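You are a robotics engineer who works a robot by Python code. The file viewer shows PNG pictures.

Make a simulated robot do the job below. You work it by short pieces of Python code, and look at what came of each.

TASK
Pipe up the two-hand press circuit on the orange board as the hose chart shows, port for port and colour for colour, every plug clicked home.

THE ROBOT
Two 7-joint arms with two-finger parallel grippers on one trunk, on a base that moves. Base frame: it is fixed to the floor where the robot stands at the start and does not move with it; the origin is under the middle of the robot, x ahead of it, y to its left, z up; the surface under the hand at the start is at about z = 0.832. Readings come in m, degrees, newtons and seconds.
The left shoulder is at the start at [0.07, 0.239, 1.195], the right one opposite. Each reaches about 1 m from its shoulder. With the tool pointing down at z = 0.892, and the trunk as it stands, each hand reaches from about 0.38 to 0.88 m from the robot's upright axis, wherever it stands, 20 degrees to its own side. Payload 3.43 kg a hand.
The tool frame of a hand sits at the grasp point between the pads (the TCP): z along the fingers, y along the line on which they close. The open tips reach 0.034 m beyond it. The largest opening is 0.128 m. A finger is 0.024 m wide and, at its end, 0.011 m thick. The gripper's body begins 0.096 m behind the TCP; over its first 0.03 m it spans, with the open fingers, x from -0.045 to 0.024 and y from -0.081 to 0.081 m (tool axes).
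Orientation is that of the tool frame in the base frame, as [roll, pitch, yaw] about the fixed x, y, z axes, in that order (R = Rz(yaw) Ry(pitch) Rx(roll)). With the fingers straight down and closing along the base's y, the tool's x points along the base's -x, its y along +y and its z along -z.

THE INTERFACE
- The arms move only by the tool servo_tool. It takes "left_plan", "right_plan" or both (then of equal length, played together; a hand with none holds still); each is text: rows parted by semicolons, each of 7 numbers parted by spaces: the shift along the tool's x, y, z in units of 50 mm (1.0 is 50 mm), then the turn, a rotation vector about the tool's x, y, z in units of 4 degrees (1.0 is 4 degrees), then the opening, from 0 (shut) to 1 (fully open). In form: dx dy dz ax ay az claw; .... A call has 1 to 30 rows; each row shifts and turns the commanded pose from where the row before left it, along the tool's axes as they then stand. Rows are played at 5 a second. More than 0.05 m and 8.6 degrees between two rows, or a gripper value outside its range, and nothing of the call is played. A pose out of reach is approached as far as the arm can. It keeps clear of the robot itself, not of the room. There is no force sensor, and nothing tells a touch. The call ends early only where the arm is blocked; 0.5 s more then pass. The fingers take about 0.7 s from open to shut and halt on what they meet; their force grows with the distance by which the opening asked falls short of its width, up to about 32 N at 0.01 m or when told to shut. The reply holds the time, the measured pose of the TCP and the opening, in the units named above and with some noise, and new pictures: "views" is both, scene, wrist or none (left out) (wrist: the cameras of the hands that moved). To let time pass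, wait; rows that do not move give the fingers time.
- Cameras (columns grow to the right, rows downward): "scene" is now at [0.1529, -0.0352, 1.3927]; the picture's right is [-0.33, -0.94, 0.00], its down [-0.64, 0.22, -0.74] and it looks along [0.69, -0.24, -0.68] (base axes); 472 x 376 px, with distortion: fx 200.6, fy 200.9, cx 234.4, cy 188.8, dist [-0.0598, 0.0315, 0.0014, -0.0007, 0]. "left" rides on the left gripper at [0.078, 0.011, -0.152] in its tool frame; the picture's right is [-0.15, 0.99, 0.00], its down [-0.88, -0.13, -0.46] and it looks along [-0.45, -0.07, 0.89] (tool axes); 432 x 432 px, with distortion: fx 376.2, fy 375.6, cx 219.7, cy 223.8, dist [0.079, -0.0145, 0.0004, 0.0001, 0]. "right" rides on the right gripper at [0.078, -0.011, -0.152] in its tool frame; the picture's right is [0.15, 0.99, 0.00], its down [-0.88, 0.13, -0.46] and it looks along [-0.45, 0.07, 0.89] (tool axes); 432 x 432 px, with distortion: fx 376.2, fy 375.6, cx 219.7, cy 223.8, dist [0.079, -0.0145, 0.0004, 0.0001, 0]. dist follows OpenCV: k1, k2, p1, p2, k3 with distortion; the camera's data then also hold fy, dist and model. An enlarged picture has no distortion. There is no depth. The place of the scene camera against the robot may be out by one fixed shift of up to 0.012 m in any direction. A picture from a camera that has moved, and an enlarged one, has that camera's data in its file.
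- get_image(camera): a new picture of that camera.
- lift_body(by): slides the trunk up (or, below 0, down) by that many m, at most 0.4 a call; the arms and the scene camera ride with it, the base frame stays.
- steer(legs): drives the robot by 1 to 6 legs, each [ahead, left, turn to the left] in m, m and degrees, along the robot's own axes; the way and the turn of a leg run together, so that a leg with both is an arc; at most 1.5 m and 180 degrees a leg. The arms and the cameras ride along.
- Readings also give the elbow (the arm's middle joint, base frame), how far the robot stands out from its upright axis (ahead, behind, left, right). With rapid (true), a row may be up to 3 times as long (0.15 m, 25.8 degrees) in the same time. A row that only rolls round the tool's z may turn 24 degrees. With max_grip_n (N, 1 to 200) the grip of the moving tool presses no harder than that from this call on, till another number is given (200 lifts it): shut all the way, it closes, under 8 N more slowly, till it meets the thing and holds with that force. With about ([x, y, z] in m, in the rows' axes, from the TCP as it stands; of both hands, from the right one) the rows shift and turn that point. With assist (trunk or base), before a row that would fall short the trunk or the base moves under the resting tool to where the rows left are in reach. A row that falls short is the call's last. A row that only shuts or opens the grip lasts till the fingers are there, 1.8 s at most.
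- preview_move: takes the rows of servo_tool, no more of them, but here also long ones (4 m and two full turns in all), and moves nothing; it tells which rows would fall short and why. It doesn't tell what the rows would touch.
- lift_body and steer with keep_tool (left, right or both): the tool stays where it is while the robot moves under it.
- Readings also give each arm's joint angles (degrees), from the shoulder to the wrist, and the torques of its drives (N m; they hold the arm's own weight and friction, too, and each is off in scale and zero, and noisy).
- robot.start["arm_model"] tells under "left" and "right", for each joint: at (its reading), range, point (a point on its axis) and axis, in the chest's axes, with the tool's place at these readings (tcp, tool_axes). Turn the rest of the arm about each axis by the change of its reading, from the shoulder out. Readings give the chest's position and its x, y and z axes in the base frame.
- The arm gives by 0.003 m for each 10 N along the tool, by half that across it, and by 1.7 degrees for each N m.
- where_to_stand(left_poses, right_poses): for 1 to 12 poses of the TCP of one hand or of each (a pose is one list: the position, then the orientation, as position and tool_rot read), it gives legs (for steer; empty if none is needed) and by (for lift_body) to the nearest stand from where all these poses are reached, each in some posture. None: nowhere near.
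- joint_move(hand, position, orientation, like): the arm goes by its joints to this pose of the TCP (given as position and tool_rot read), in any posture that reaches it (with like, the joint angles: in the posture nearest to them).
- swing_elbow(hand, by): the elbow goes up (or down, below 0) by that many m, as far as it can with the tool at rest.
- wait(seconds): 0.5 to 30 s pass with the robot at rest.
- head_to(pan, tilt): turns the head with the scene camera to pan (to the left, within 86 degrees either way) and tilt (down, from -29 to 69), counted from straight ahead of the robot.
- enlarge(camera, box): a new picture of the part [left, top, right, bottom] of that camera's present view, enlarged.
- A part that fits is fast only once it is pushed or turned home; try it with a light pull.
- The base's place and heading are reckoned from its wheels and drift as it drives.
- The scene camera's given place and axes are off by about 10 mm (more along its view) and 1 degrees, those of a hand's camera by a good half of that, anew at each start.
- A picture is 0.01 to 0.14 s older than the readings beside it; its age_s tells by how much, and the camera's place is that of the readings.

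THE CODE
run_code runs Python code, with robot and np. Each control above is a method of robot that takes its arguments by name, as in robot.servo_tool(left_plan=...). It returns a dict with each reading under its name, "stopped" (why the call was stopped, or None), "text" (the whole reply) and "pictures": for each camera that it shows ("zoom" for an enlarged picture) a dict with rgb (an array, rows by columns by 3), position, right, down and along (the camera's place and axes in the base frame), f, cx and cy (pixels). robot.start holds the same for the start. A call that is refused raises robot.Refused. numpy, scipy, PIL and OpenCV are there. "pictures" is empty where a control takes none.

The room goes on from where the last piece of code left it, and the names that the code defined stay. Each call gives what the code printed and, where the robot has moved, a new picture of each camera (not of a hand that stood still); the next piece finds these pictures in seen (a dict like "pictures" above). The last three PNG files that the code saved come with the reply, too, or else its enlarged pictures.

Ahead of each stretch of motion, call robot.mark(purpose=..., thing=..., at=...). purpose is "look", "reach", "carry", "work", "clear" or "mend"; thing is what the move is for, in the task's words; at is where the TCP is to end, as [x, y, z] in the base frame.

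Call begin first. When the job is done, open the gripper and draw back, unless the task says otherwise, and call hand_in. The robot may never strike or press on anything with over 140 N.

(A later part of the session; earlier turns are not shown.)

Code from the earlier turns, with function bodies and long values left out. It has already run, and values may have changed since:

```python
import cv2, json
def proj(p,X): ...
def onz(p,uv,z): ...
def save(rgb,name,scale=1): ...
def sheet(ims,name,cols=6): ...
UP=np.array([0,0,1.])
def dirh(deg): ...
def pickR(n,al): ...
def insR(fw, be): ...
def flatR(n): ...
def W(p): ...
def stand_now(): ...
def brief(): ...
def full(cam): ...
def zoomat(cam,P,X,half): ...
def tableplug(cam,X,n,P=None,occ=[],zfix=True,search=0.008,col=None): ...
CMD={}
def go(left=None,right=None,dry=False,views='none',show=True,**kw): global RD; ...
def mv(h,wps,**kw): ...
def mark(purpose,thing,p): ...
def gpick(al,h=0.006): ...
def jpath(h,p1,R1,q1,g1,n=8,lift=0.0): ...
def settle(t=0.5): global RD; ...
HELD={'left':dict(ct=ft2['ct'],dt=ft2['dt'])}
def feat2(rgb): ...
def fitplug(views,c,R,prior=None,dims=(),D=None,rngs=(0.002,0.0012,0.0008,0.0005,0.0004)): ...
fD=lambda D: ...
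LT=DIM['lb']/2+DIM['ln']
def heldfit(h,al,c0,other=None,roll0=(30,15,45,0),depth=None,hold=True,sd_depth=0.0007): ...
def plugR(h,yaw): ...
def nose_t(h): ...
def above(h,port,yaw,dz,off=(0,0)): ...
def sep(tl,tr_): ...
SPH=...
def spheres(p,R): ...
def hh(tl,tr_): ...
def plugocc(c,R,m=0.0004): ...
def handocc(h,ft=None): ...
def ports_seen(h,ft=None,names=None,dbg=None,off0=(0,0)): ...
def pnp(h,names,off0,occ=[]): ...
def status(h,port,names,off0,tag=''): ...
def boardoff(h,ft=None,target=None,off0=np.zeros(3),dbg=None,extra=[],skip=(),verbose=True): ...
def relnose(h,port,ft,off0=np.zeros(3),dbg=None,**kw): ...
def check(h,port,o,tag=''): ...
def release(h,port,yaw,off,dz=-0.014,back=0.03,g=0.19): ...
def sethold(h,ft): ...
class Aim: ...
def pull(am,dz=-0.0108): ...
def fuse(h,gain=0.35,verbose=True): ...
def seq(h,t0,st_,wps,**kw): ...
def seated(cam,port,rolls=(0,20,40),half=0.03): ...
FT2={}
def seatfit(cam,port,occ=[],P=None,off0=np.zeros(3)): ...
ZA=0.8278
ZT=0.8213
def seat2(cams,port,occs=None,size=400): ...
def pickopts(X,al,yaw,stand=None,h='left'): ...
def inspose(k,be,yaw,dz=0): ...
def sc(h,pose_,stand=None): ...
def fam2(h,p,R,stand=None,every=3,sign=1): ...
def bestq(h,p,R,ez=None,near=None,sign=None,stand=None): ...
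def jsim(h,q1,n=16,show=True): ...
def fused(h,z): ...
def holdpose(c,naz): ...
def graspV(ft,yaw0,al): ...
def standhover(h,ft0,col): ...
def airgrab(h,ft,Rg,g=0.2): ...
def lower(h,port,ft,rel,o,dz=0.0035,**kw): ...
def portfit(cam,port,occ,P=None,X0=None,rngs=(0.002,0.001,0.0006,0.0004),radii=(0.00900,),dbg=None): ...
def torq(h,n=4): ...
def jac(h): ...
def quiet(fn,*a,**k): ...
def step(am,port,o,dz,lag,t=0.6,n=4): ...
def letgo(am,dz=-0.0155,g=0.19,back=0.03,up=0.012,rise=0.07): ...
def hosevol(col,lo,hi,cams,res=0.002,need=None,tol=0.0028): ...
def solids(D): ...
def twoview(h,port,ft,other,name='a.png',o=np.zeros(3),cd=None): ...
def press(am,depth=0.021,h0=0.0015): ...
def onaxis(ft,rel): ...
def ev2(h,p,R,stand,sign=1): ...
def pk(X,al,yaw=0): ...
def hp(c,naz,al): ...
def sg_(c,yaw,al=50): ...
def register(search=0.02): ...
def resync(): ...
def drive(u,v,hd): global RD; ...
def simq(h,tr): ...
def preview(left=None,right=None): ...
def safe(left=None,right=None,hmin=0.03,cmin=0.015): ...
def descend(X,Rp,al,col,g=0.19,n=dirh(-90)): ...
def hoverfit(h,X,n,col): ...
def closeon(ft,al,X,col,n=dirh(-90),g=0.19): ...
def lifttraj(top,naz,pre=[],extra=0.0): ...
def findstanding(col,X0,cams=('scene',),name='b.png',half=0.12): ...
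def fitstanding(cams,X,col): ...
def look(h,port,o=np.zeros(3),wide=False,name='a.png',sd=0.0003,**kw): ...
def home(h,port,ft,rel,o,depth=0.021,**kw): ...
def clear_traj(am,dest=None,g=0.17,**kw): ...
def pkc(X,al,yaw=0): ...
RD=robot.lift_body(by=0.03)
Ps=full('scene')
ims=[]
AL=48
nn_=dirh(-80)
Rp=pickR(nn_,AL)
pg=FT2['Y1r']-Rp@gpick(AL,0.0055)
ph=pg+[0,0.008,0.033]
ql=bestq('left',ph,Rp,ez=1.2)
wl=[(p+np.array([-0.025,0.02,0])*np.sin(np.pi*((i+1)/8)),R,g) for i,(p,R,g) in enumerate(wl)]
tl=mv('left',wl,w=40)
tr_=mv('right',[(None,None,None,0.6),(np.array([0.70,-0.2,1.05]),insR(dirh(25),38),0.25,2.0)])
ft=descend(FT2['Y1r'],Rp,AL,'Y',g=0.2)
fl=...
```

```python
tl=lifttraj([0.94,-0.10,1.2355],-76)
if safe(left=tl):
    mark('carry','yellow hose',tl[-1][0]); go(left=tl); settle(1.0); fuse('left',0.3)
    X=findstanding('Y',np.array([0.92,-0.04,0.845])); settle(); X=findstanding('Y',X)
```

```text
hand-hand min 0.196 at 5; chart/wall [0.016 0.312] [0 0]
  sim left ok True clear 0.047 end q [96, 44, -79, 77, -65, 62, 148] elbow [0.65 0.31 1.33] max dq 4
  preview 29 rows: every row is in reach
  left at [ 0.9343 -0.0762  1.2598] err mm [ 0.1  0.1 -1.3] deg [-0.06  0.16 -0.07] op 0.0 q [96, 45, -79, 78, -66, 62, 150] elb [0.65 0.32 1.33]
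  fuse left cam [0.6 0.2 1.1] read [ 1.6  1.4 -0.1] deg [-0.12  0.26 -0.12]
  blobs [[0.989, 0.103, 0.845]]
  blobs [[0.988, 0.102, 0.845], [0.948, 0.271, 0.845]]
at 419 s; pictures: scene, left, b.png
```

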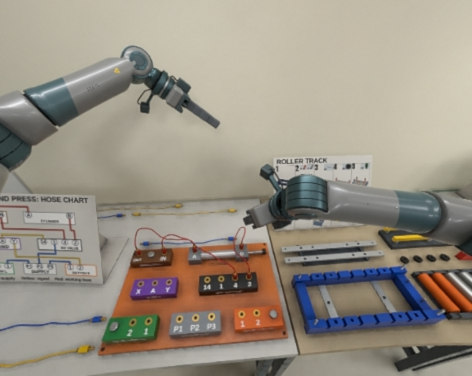

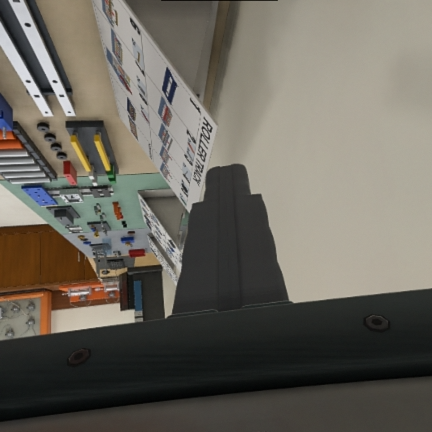

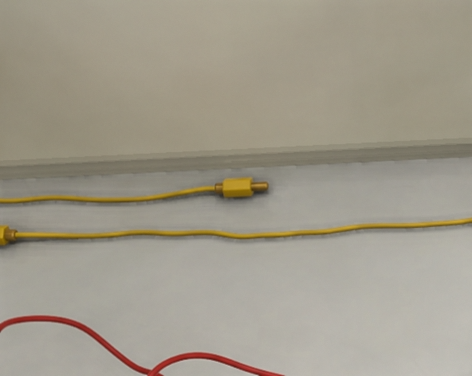

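```python
import inspect
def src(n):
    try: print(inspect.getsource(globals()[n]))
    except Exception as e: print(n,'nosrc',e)
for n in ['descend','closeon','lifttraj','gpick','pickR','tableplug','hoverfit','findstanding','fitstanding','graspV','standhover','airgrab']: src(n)
```

```text
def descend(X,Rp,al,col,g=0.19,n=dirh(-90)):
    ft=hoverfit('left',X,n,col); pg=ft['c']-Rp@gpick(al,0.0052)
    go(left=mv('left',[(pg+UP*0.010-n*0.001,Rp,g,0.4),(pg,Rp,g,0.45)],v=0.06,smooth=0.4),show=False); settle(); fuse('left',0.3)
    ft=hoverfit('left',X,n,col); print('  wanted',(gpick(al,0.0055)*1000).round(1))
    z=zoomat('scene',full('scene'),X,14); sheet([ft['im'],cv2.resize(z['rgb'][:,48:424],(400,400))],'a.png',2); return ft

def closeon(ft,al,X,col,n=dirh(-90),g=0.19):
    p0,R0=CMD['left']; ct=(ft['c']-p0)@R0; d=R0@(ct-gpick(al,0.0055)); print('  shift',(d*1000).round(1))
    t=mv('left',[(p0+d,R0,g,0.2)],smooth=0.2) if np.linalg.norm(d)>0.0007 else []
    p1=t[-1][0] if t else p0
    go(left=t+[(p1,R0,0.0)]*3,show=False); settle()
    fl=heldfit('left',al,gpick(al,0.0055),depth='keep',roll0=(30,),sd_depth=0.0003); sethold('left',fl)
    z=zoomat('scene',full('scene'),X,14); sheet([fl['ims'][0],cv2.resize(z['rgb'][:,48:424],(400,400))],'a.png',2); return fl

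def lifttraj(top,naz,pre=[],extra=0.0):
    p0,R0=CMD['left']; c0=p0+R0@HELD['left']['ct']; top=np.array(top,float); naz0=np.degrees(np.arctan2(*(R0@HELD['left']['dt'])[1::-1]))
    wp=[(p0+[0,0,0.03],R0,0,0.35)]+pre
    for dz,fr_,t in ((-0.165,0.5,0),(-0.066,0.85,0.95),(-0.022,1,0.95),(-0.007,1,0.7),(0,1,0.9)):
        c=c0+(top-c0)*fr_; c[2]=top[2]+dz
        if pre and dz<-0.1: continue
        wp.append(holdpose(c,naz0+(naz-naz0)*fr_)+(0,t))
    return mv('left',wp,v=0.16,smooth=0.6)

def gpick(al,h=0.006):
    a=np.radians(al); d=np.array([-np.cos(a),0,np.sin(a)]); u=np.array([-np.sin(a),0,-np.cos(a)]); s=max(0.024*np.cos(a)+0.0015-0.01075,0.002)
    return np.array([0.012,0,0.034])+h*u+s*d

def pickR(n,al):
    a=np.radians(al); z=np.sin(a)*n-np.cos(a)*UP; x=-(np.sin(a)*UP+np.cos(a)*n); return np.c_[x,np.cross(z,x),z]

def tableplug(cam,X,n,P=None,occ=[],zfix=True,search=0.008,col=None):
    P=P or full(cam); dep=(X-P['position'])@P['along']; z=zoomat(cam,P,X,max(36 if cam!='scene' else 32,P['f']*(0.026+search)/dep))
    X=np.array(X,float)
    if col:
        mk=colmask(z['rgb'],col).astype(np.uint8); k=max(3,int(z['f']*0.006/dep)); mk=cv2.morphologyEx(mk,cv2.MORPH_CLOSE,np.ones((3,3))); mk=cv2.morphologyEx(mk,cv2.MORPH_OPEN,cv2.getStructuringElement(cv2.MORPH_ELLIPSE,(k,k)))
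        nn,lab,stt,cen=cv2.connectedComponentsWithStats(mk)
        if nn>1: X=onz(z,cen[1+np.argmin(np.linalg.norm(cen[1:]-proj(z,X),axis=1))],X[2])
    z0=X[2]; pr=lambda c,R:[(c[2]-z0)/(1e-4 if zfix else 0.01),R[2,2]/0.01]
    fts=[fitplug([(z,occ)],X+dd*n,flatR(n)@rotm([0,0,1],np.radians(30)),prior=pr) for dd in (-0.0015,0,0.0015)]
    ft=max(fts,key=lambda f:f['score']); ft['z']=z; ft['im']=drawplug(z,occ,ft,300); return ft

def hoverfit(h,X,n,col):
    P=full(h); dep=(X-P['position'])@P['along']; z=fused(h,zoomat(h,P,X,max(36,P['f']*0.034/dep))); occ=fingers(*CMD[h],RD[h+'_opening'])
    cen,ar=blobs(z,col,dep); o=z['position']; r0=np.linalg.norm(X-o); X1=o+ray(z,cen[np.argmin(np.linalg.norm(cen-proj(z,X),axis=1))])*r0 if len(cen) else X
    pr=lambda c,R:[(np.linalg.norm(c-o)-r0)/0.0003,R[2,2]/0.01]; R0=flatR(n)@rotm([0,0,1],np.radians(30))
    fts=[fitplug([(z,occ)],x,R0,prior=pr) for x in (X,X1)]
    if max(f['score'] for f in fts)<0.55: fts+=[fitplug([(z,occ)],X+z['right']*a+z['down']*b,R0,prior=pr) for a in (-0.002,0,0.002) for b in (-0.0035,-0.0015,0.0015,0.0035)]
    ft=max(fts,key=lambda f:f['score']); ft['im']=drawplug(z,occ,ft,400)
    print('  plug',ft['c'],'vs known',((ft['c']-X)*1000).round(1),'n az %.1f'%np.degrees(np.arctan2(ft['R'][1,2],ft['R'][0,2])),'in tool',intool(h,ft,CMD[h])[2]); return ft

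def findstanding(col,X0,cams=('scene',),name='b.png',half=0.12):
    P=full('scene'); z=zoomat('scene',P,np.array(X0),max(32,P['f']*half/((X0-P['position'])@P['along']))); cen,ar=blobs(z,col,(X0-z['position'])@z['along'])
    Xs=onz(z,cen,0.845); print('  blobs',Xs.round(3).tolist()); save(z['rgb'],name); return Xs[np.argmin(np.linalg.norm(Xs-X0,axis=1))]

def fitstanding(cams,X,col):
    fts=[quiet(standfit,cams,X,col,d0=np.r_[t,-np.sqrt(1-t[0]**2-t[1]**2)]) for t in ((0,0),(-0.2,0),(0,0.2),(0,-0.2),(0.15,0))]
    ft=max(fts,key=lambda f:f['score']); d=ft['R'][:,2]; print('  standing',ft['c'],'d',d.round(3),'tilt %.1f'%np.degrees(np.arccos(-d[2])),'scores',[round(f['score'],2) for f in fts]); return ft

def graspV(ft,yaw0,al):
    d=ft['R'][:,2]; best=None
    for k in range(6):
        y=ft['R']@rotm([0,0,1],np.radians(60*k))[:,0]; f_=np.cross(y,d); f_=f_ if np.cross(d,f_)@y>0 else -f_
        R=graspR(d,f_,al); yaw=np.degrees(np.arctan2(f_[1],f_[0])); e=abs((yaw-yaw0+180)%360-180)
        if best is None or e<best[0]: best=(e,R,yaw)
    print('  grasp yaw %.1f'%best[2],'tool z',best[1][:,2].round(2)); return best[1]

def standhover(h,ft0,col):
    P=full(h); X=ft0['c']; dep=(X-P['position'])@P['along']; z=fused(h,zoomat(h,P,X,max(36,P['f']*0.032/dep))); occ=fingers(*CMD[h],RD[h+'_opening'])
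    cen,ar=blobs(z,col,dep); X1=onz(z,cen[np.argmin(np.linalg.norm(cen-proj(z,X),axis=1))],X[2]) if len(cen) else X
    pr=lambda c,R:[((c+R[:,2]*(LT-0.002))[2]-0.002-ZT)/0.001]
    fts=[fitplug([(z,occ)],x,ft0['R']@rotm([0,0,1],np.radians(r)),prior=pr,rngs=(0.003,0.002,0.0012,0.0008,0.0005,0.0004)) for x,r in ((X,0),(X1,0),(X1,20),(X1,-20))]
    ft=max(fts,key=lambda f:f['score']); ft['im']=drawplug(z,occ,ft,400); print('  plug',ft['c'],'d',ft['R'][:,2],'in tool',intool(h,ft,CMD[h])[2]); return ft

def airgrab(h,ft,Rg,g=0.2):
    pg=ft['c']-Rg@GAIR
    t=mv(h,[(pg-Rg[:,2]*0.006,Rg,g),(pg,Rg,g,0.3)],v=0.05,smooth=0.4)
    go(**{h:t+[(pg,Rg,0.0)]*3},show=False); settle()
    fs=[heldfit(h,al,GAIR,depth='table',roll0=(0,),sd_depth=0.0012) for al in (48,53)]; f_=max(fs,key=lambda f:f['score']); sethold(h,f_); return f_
at 419 s; pictures: none, as the robot has not moved
```

```python
P=full('scene'); PL=full('left')
X0=W(np.array([0.967,-0.132,ZA])); X1=W(np.array([0.966,0.30,ZA])); print(X0,X1)
z=zoomat('scene',P,W(np.array([0.9,0.05,ZA])),70); z2=zoomat('scene',P,X0,24)
save(z['rgb'],'a.png',2); save(z2['rgb'],'b.png',1.5); save(PL['rgb'],'c.png',2)
brief(); print(stand_now(), CMD['left'][0], CMD['right'][0])
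```

```text
[ 0.6787 -0.7034  0.8278] [ 0.9435 -0.3621  0.8278]
t 419.4 stopped None stand [  0.141  -0.093 -14.163   1.288]
  left [ 0.9347 -0.0762  1.2622] z [ 0.177 -0.731 -0.659] op 0.0 q [96, 45, -79, 78, -66, 62, 149] elb [0.65 0.32 1.33]
  right [ 0.701  -0.1998  1.0505] z [ 0.554  0.262 -0.79 ] op 0.0321 q [77, 26, -84, 123, -132, 76, 59] elb [ 0.49 -0.59  1.21]
(np.float64(0.1405125308110501), np.float64(-0.09284152845422186), np.float64(-14.16304512609954), 1.2884) [ 0.9345 -0.076   1.2613] [ 0.7009 -0.2001  1.0501]
at 419 s; pictures: a.png, b.png, c.png
```

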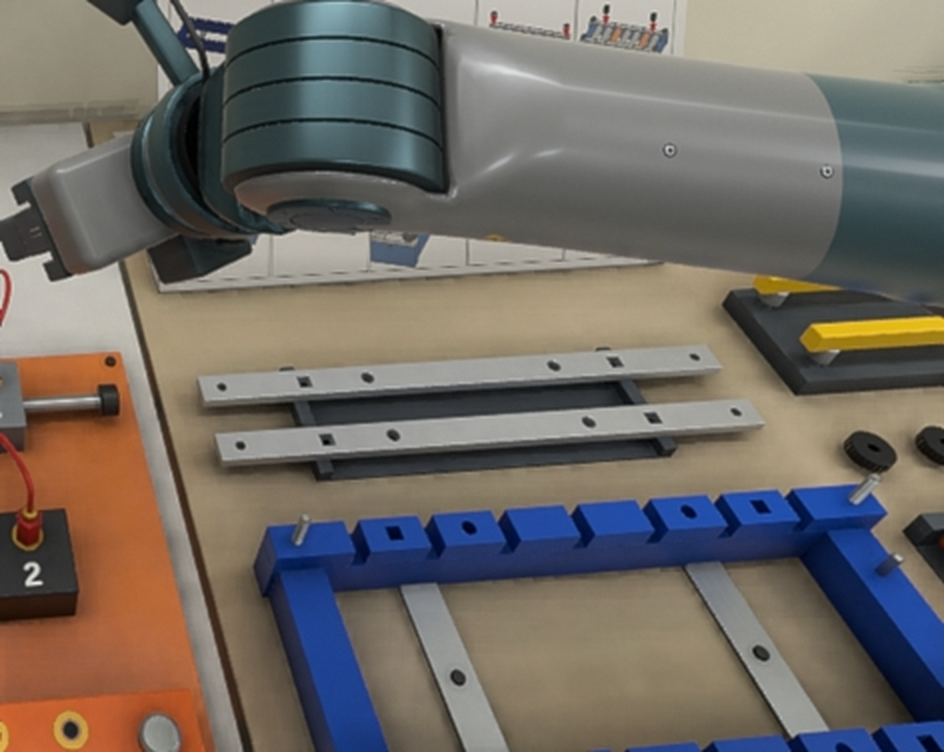

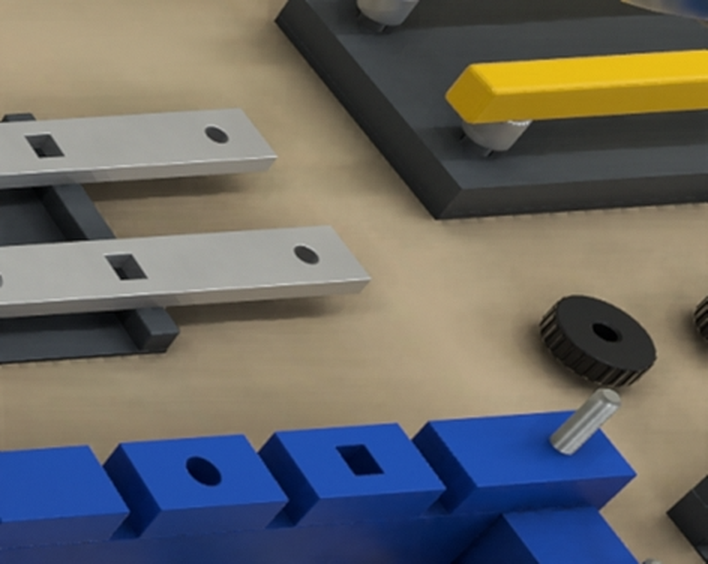

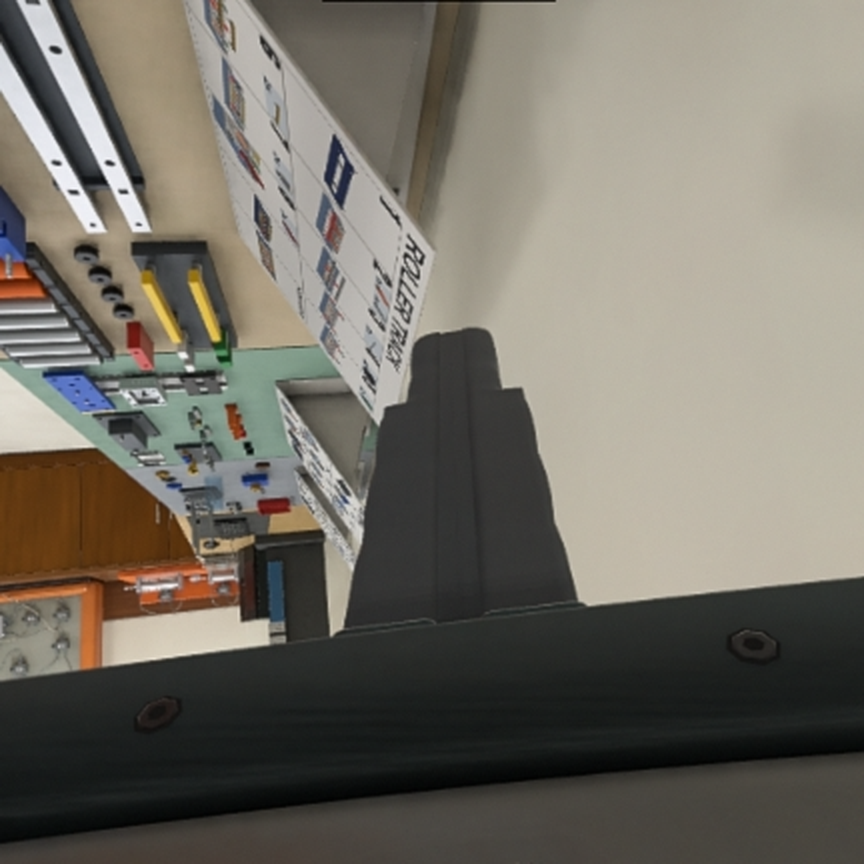

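```python
P=full('scene')
X0=np.array([0.967,-0.132,ZA]); X1=np.array([0.966,0.30,ZA])
z=zoomat('scene',P,np.array([0.9,0.08,ZA]),70); 
ft=tableplug('scene',X0,dirh(-90),P=P,col='Y'); print(ft['c'],ft['R'][:,2],ft['score'])
save(z['rgb'],'a.png',2); sheet([ft['im'],cv2.resize(ft['z']['rgb'][:,48:424],(300,300))],'b.png',2); save(P['rgb'],'c.png',2)
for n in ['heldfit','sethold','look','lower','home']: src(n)
```

```text
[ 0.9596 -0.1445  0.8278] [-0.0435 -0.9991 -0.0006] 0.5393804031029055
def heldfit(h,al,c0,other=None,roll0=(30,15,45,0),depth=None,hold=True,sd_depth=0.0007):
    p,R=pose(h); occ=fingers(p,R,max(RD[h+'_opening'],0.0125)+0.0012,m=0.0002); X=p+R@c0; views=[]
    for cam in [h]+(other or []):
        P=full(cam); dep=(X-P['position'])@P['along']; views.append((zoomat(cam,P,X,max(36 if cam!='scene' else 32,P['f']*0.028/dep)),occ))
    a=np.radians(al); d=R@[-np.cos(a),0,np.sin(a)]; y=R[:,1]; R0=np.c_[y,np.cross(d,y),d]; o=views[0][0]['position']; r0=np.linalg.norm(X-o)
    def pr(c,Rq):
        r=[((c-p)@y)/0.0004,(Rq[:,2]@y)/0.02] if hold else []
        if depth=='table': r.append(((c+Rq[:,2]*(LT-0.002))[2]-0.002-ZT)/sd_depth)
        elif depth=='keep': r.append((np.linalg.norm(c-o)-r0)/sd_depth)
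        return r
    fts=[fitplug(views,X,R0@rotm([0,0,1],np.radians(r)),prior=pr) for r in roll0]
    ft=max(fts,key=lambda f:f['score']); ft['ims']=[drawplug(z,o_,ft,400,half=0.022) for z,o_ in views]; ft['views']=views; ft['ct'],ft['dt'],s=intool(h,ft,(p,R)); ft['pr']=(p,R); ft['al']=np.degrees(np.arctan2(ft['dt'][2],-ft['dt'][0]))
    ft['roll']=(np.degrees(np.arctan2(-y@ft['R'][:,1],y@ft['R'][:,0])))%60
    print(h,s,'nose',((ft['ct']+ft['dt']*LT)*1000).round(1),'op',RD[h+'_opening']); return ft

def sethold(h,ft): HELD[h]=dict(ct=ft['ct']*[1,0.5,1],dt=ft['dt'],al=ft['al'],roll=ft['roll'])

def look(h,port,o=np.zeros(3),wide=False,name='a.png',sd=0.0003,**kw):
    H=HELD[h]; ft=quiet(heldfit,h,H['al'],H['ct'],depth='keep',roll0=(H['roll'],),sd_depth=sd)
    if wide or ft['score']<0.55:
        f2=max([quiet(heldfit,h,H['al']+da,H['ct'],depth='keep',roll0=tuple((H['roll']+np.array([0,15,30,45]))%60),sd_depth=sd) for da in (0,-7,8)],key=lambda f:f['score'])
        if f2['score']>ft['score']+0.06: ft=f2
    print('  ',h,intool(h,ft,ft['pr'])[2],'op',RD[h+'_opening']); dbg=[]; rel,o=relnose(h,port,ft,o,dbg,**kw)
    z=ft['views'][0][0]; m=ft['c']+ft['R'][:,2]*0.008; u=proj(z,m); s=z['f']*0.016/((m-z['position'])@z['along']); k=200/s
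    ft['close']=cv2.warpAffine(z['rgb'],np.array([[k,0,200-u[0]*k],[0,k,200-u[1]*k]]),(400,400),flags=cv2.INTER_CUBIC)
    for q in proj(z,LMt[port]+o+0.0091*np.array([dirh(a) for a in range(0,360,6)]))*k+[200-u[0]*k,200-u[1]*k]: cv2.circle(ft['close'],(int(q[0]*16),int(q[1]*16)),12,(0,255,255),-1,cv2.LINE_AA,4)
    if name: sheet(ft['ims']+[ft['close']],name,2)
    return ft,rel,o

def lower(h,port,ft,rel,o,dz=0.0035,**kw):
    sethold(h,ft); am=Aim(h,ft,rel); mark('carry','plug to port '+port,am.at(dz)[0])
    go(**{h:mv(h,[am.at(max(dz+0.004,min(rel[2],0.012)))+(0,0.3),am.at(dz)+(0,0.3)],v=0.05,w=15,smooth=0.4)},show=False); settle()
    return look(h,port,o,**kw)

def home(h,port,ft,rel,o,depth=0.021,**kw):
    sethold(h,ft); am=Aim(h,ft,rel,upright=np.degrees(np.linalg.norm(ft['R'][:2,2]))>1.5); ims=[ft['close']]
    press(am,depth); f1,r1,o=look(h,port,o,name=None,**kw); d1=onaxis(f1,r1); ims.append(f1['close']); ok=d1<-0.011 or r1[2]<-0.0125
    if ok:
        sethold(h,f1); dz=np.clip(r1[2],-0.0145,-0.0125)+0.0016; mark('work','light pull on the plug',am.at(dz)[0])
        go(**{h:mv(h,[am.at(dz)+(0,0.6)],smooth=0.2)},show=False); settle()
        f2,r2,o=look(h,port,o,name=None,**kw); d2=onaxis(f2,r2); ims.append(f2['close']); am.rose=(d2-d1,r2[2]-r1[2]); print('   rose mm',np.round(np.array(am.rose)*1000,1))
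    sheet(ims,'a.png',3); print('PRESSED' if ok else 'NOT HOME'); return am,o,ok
at 419 s; pictures: a.png, b.png, c.png
```

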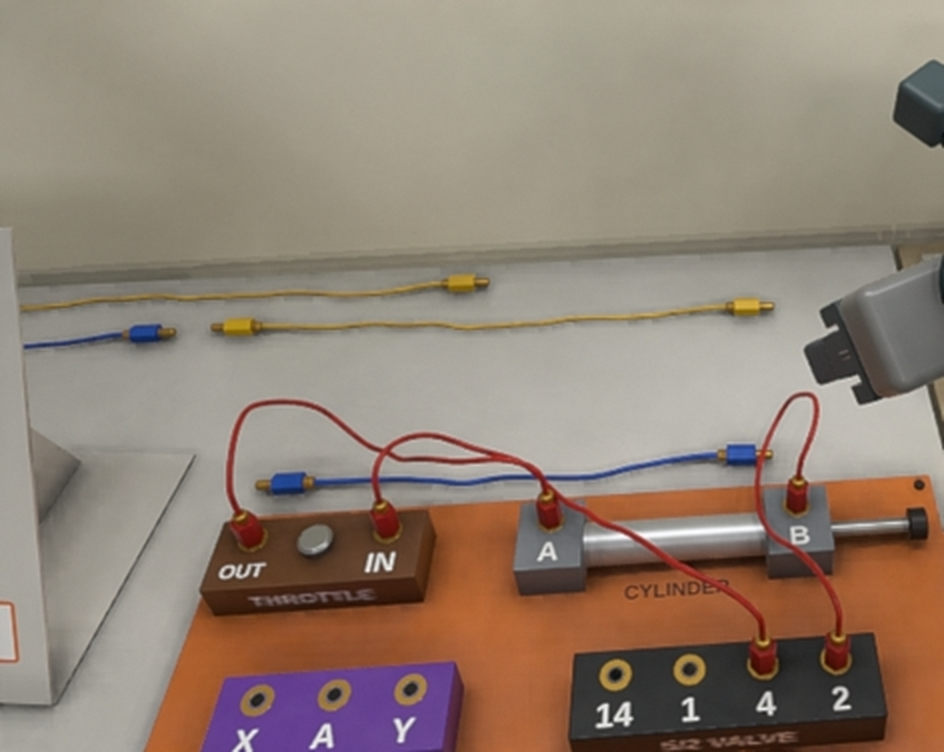

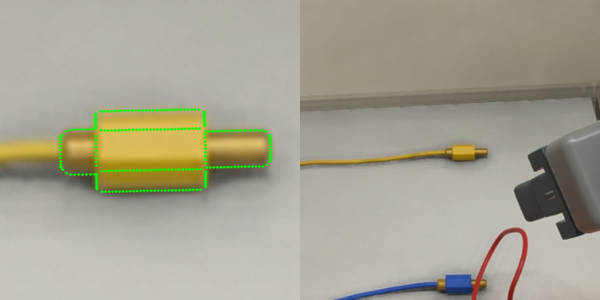

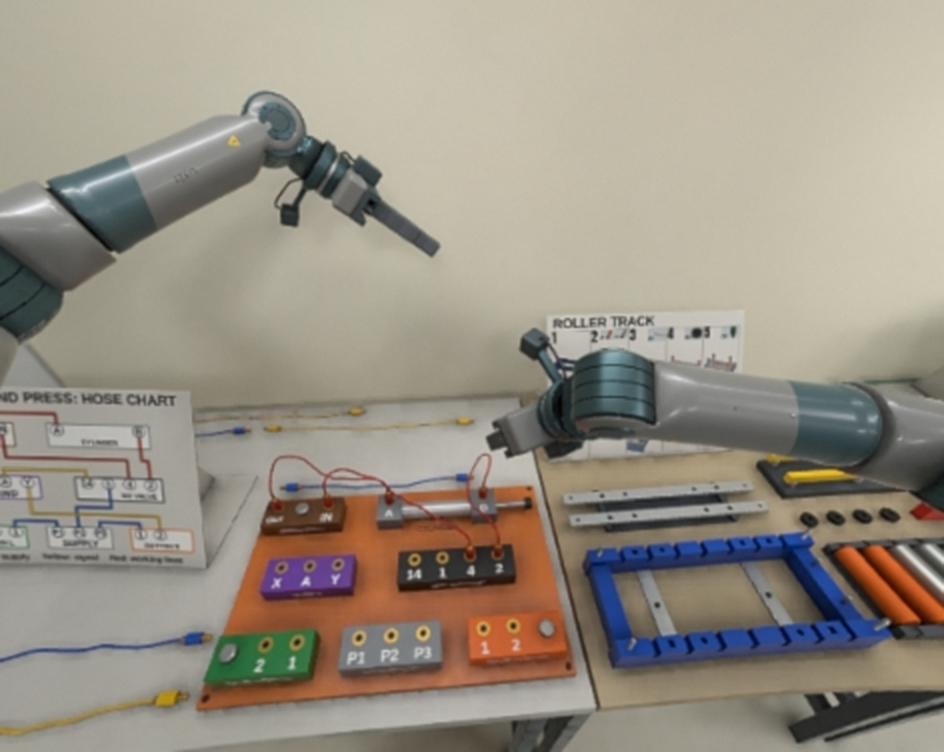

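```python
XY=ft['c'].copy()
f2=tableplug('scene',np.array([0.966,0.29,ZA]),dirh(90),P=P,col='Y'); print(f2['c'],f2['R'][:,2],f2['score'],np.linalg.norm(f2['c']-XY))
print(fl['ct']*1000,fl['dt'],fl['al'],fl['roll'],fl['score'],gpick(48,0.0055)*1000)
zz=fl['views'][0][0]['rgb']
sheet([fl['ims'][0],cv2.resize(zz,(400,400))],'a.png',2)
for al in (45,48,52,56):
    for yaw in (-2,0,5): print(al,yaw,np.round(pickopts(XY,al,yaw),3))
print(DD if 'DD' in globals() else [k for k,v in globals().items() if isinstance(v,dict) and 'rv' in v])
```

```text
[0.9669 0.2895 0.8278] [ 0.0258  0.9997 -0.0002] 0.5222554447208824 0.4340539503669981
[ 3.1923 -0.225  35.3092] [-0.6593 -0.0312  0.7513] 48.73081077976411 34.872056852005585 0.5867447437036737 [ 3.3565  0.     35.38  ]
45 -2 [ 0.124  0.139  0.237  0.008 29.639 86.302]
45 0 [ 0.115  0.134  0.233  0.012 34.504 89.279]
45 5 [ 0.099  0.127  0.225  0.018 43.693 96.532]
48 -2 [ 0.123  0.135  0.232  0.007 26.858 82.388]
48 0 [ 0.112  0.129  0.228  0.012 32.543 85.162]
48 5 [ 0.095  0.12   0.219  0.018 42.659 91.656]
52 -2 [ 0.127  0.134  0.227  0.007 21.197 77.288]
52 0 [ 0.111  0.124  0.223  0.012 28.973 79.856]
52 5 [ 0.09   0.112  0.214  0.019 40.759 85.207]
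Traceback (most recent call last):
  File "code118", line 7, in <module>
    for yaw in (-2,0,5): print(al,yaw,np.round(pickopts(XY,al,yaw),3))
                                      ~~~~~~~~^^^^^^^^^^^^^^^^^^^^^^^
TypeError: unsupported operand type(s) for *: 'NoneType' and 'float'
at 419 s; pictures: a.png
```

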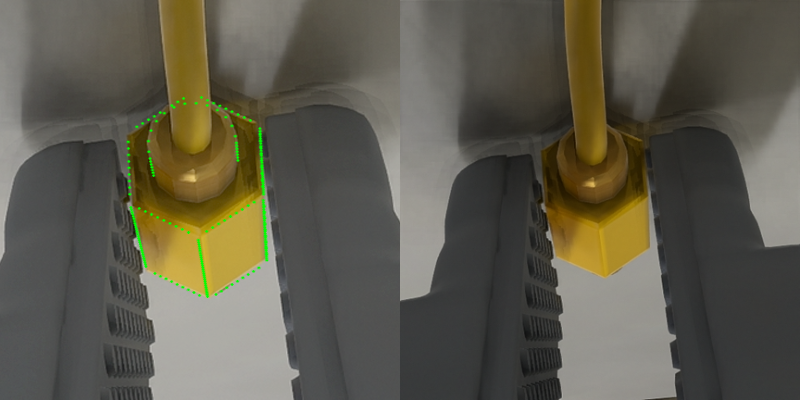

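```python
for k,X_,n_,c_ in (('Y2r',(1.008,0.108),-90,'Y'),('B2r',(0.964,0.367),-90,'B'),('B1r',(0.802,-0.130),-90,'B'),('B1l',(0.80,0.205),90,'B')):
    f_=tableplug('scene',np.r_[X_,ZA],dirh(n_),P=P,col=c_); print(k,f_['c'].round(4),((f_['c'][:2]-X_)*1000).round(1),round(f_['score'],2),np.degrees(np.arctan2(f_['R'][1,2],f_['R'][0,2])).round(1))
print({k:(v['c'].round(4) if isinstance(v,dict) else v) for k,v in FT2.items()})
print(X, fl['c'])
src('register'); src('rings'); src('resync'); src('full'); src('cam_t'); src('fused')
```

```text
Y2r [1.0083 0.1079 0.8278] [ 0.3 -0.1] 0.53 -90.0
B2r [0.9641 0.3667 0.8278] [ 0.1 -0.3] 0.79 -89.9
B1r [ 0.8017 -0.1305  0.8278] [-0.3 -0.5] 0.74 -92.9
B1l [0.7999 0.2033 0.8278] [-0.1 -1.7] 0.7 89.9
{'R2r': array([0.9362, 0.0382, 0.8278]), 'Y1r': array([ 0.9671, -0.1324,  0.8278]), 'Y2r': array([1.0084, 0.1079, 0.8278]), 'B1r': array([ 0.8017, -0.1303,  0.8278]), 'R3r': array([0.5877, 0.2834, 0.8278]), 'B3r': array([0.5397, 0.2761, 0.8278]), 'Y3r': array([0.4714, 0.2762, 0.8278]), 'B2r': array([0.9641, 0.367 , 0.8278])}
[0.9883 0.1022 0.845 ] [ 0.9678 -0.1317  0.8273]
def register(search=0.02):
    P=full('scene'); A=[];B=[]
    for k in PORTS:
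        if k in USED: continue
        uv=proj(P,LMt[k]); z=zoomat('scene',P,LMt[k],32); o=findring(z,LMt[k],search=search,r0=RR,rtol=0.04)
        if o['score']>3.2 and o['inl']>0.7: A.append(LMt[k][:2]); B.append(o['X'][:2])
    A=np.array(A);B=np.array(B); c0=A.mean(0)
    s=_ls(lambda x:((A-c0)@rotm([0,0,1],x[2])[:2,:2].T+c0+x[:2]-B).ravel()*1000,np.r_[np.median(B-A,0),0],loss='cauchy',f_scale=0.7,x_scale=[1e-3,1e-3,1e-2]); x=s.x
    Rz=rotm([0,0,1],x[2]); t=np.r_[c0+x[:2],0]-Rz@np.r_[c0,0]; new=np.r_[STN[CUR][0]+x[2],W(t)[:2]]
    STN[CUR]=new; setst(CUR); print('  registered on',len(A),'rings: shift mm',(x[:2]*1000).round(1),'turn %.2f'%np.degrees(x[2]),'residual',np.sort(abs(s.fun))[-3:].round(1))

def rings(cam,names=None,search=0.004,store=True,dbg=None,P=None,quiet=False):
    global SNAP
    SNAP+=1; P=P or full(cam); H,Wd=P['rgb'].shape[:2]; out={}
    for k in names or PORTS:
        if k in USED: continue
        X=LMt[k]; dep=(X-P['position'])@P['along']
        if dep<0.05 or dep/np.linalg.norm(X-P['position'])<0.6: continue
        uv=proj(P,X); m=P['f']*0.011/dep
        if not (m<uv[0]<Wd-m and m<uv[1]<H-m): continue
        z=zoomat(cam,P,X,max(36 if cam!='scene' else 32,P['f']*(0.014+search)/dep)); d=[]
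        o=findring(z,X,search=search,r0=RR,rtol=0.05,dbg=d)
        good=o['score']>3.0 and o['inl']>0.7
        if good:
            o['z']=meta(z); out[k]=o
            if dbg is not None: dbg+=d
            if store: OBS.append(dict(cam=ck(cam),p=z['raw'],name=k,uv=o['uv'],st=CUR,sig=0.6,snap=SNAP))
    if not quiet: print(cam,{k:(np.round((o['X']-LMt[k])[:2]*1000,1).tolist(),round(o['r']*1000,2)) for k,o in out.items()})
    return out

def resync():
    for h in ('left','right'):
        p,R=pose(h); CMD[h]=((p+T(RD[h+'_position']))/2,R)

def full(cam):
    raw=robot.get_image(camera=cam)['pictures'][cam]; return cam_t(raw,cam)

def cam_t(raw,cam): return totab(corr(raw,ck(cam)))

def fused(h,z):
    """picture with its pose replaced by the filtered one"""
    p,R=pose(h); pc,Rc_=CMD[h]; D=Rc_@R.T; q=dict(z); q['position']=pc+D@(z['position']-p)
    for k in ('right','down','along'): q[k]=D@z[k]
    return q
at 419 s; pictures: 1796_zoom.png, 1797_zoom.png, 1798_zoom.png
```

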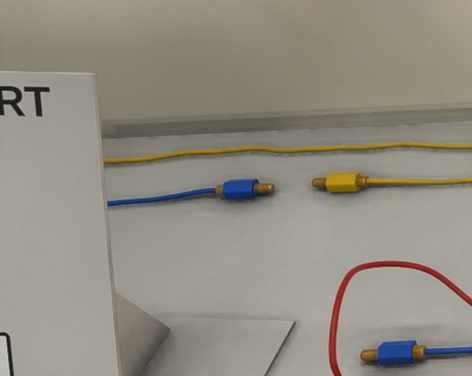

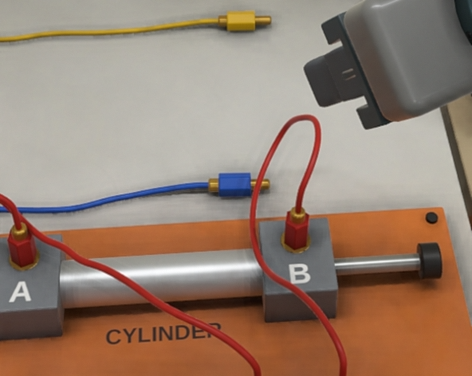

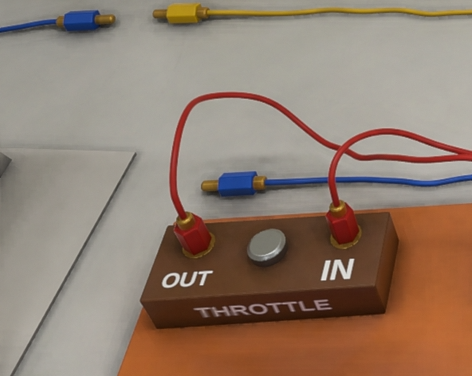

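```python
X=XY.copy(); AL=50; YAW=2.0; n_=dirh(-92.5)
def gpick(al,h=0.006,fwd=0.0):
    a=np.radians(al); d=np.array([-np.cos(a),0,np.sin(a)]); u=np.array([-np.sin(a),0,-np.cos(a)]); s=max(0.024*np.cos(a)+0.0015-0.01075-fwd,0.002)
    return np.array([0.012,0,0.034])+h*u+s*d
HP=0.0064; FW=0.0008
print(np.round(pickopts(X,AL,YAW),3))
Rp=pickR(dirh(-90+YAW),AL); pg=X-Rp@gpick(AL,HP,FW); ph=pg+[0,.008,.033]
tl=mv('left',[(ph+[-0.004,0.004,0.10],Rp,0.22),(ph,Rp,0.22,0.9)],v=0.2,w=40)
print(len(tl)); 
if safe(left=tl):
    mark('mend','yellow hose plug that slipped',pg); go(left=tl); settle(); fuse('left',0.5)
    ft=hoverfit('left',X,n_,'Y'); save(ft['im'],'a.png')
```

```text
[ 0.102  0.121  0.221  0.015 35.829 84.881]
15
  hand-hand min 0.204 at 9; chart/wall [0.008 0.312] [14  0]
  sim left ok True clear 0.028 end q [64, 27, -74, 43, -57, 58, 100] elbow [0.65 0.2  1.13] max dq 5
  preview 15 rows: every row is in reach
  left at [ 0.9578 -0.1134  0.8859] err mm [-1.  -0.6  0.5] deg [-0.23  0.16 -0.13] op 0.0277 q [64, 28, -74, 46, -58, 57, 101] elb [0.65 0.21 1.13]
  fuse left cam [-1.  -0.5  0.2] read [-1.5  0.9 -0.5] deg [-0.17  0.15 -0.09]
  plug [ 0.9601 -0.1439  0.8267] vs known [ 0.6  0.6 -1.1] n az -92.7 in tool c [25.   1.  61.6] alpha 50.4 side -4.7 roll 30.1 score 0.66
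at 423 s; pictures: scene, left, a.png
```

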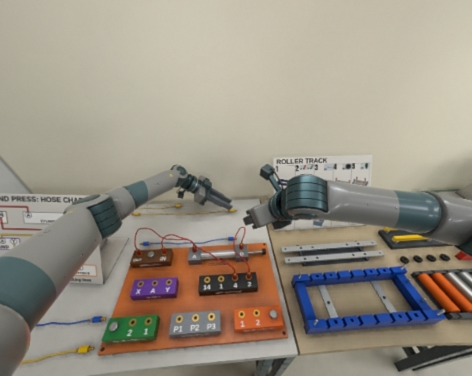

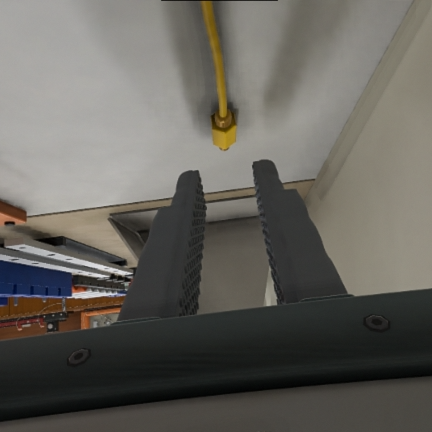

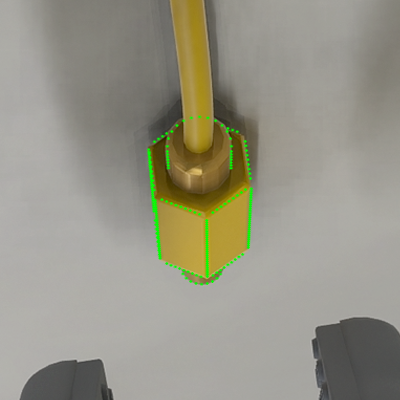

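```python
def sideview(h,X,ftp=None,half=9,cam='scene',name=None,size=760):
    P=full(cam); p,R=CMD[h]; op=RD[h+'_opening']; Xm=(X+p+R@[0,0,0.02])/2
    z=zoomat(cam,P,Xm,32); u=proj(z,Xm); s=z['f']*(0.028+np.linalg.norm(X-p-R@[0,0,0.03])/2)/((Xm-z['position'])@z['along']); k=size/2/s
    im=cv2.warpAffine(z['rgb'],np.array([[k,0,size/2-u[0]*k],[0,k,size/2-u[1]*k]]),(size,size),flags=cv2.INTER_CUBIC); im=(255*(im/255.)**0.7).astype(np.uint8); raw=im.copy()
    def dots(Xs,c):
        for q in proj(z,np.array(Xs))*k+[size/2-u[0]*k,size/2-u[1]*k]: cv2.circle(im,(int(q[0]*16),int(q[1]*16)),18,c,-1,cv2.LINE_AA,4)
    for sgn in (-1,1):
        for y,c in ((sgn*op/2,(255,0,0)),(sgn*(op/2+0.011),(0,255,255))):
            pts=[[x,y,zz] for x in (-0.012,0.012) for zz in np.arange(0.034,0.0,-0.002)]+[[x,y,0.034] for x in np.arange(-0.012,0.012,0.002)]
            dots(p+np.array(pts)@R.T,c)
    if ftp is not None:
        c,Rq=ftp['c'],ftp['R']; dots([c+Rq[:,2]*t+UP*zz for t in (-0.01075,0.01075) for zz in np.arange(-0.006,0.0061,0.0015)]+[c+Rq[:,2]*LT],(0,255,0))
    if name: sheet([raw,im],name,2)
    return z
z=sideview('left',X,dict(c=X,R=flatR(n_)),name='a.png')
```

```text
at 423 s; pictures: a.png
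```

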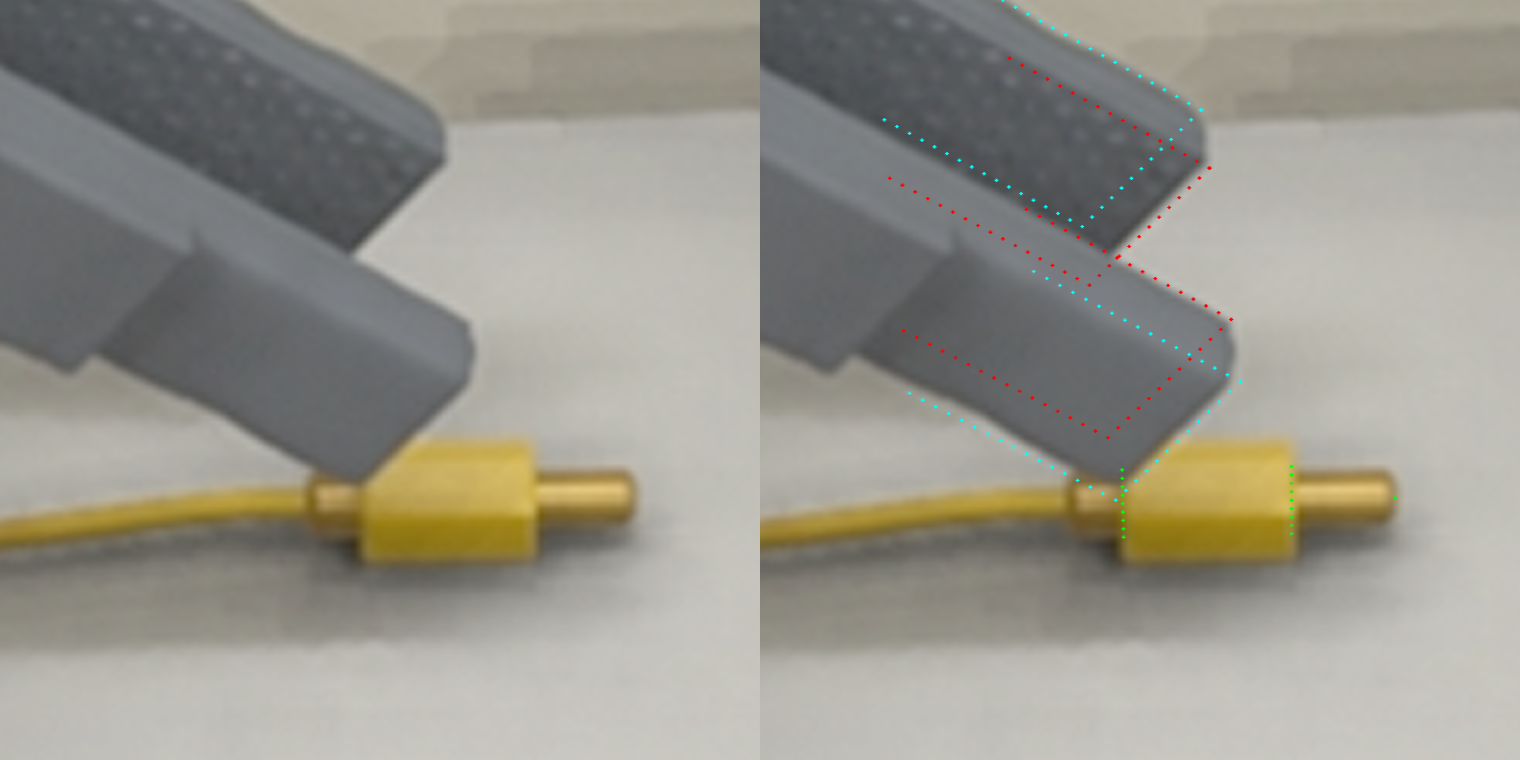

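```python
def descend(X,Rp,al,col,g=0.19,n=dirh(-90),ft=None):
    ft=ft or hoverfit('left',X,n,col); pg=ft['c']-Rp@gpick(al,HP-0.0005,FW)
    go(left=mv('left',[(pg+UP*0.010-n*0.001,Rp,g,0.4),(pg,Rp,g,0.45)],v=0.06,smooth=0.4),show=False); settle(); fuse('left',0.3)
    ft=hoverfit('left',X,n,col); print('  wanted',(gpick(al,HP,FW)*1000).round(1))
    save(ft['im'],'b.png'); sideview('left',X,dict(c=X,R=flatR(n)),name='a.png',size=600); return ft
ft=descend(X,Rp,AL,'Y',g=0.19,n=n_,ft=ft)
```

```text
fuse left cam [ 1.7 -1.8 -1.6] read [ 1.7  0.2 -1.1] deg [ 0.06 -0.22  0.43]
  plug [ 0.959  -0.1441  0.8268] vs known [-0.6  0.4 -1. ] n az -92.9 in tool c [ 3.7 -1.8 33.9] alpha 50.1 side -5.0 roll 30.4 score 0.68
  wanted [ 3.6  0.  34. ]
at 426 s; pictures: scene, left, b.png, a.png
```

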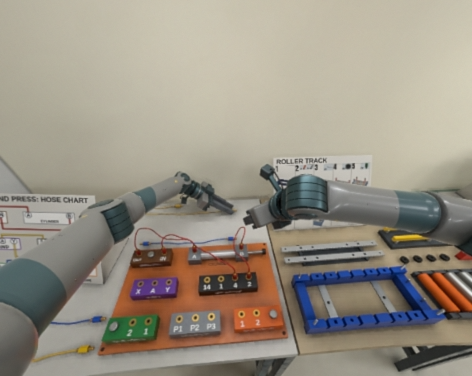

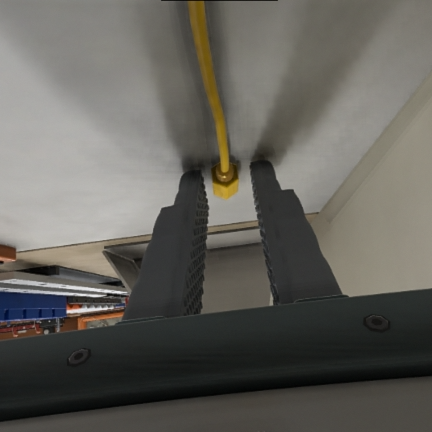

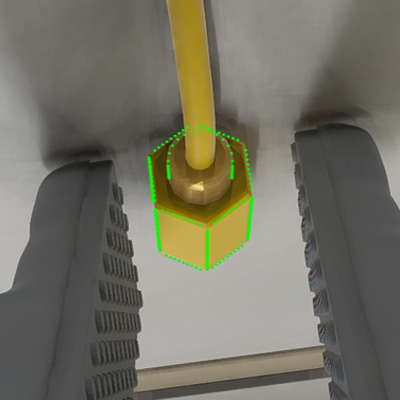

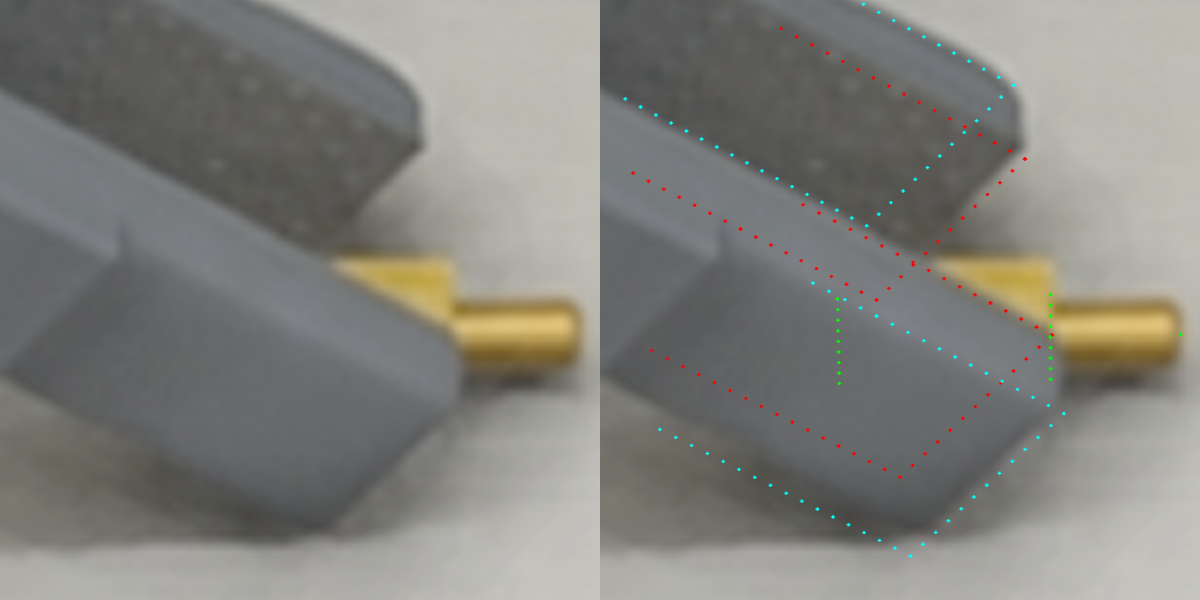

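```python
def closeon(ft,al,X,col,n=dirh(-90),g=0.19):
    p0,R0=CMD['left']; ct=(ft['c']-p0)@R0; d=R0@(ct-gpick(al,HP,FW)); print('  shift',(d*1000).round(1))
    t=mv('left',[(p0+d,R0,g,0.2)],smooth=0.2) if np.linalg.norm(d)>0.0007 else []
    p1=t[-1][0] if t else p0
    go(left=t+[(p1,R0,0.0)]*3,show=False); settle()
    fl=heldfit('left',al,gpick(al,HP,FW),depth='keep',roll0=(30,),sd_depth=0.0003); sethold('left',fl)
    save(fl['ims'][0],'b.png'); sideview('left',X,dict(c=X,R=flatR(n)),name='a.png',size=600); return fl
fl=closeon(ft,AL,X,'Y',n=n_)
```

```text
shift [-1.8  0.   0. ]
left c [ 3.4 -0.1 33.8] alpha 49.9 side -0.0 roll 28.9 score 0.69 nose [-12.   -0.1  52.1] op 0.0144
at 428 s; pictures: scene, left, b.png, a.png
```

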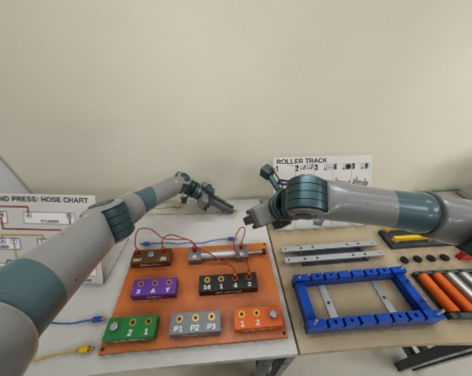

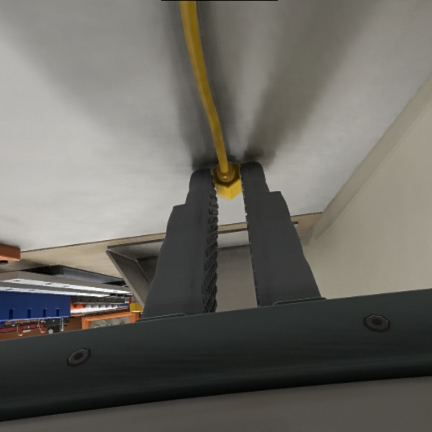

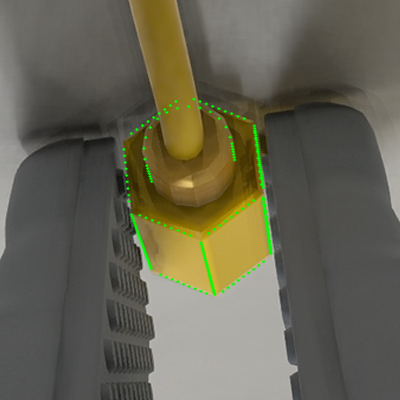

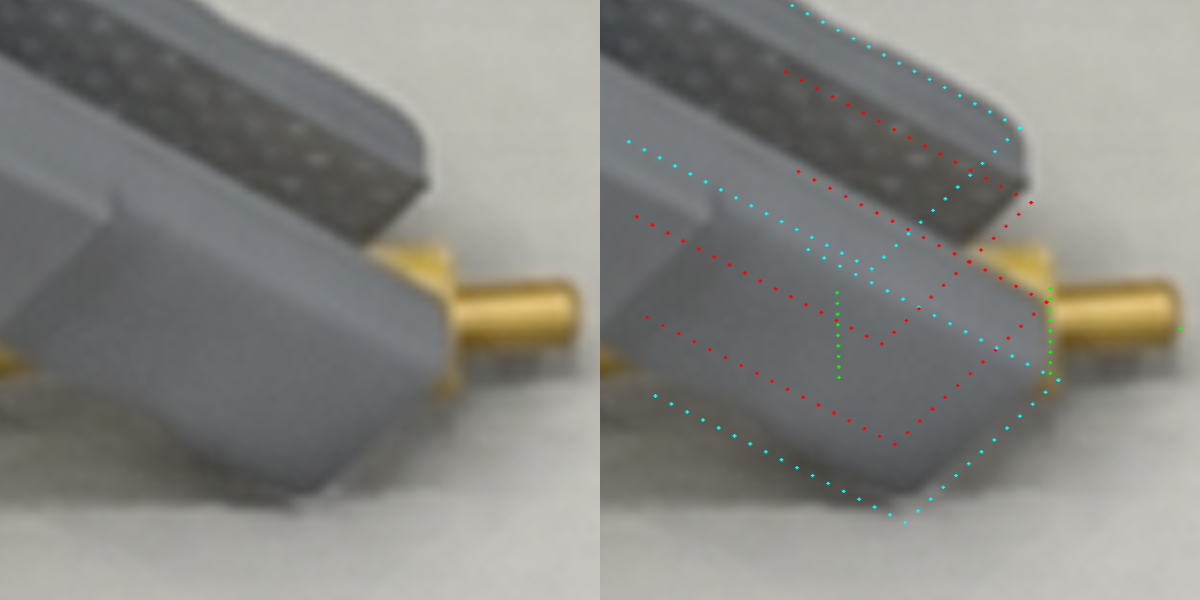

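```python
p0,R0=CMD['left']; top=[0.94,-0.105,1.2355]
mark('carry','yellow hose (AND A to valve 14)',holdpose(top,-76)[0])
go(left=mv('left',[(p0+[0,0.002,0.03],R0,0,0.5)],smooth=0.3),show=False)
op=RD['left_opening']; print(op)
fl2=heldfit('left',fl['al'],fl['ct'],depth='keep',roll0=(30,15,45,0),sd_depth=0.0003); save(fl2['ims'][0],'b.png')
def lifttraj(top,naz,pre=[],first=0.03):
    p0,R0=CMD['left']; c0=p0+R0@HELD['left']['ct']; top=np.array(top,float); naz0=np.degrees(np.arctan2(*(R0@HELD['left']['dt'])[1::-1]))
    wp=([(p0+[0,0,first],R0,0,0.35)] if first else [])+pre
    for dz,fr_,t in ((-0.165,0.5,0),(-0.066,0.85,0.95),(-0.022,1,0.95),(-0.007,1,0.7),(0,1,0.9)):
        c=c0+(top-c0)*fr_; c[2]=top[2]+dz
        if pre and dz<-0.1: continue
        wp.append(holdpose(c,naz0+(naz-naz0)*fr_)+(0,t))
    return mv('left',wp,v=0.16,smooth=0.6)
if op>0.0135 and np.linalg.norm(fl2['ct']-fl['ct'])<0.001 and abs(fl2['al']-fl['al'])<4:
    tl=lifttraj(top,-76,first=0)
    if safe(left=tl): go(left=tl); settle(1.0); print(RD['left_opening'])
```

```text
0.0144
left c [ 3.3 -0.2 33.8] alpha 49.9 side -0.2 roll 30.3 score 0.65 nose [-12.1  -0.3  52.1] op 0.0144
  hand-hand min 0.198 at 3; chart/wall [0.01  0.312] [0 0]
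  sim left ok True clear 0.030 end q [95, 44, -79, 77, -65, 61, 149] elbow [0.65 0.31 1.32] max dq 5
  preview 28 rows: every row is in reach
  left at [ 0.9334 -0.0826  1.2612] err mm [-0.9 -0.6  1.4] deg [ 0.    0.1  -0.38] op 0.0144 q [95, 44, -78, 79, -66, 61, 149] elb [0.65 0.32 1.33]
0.0144
at 436 s; pictures: scene, left, b.png
```

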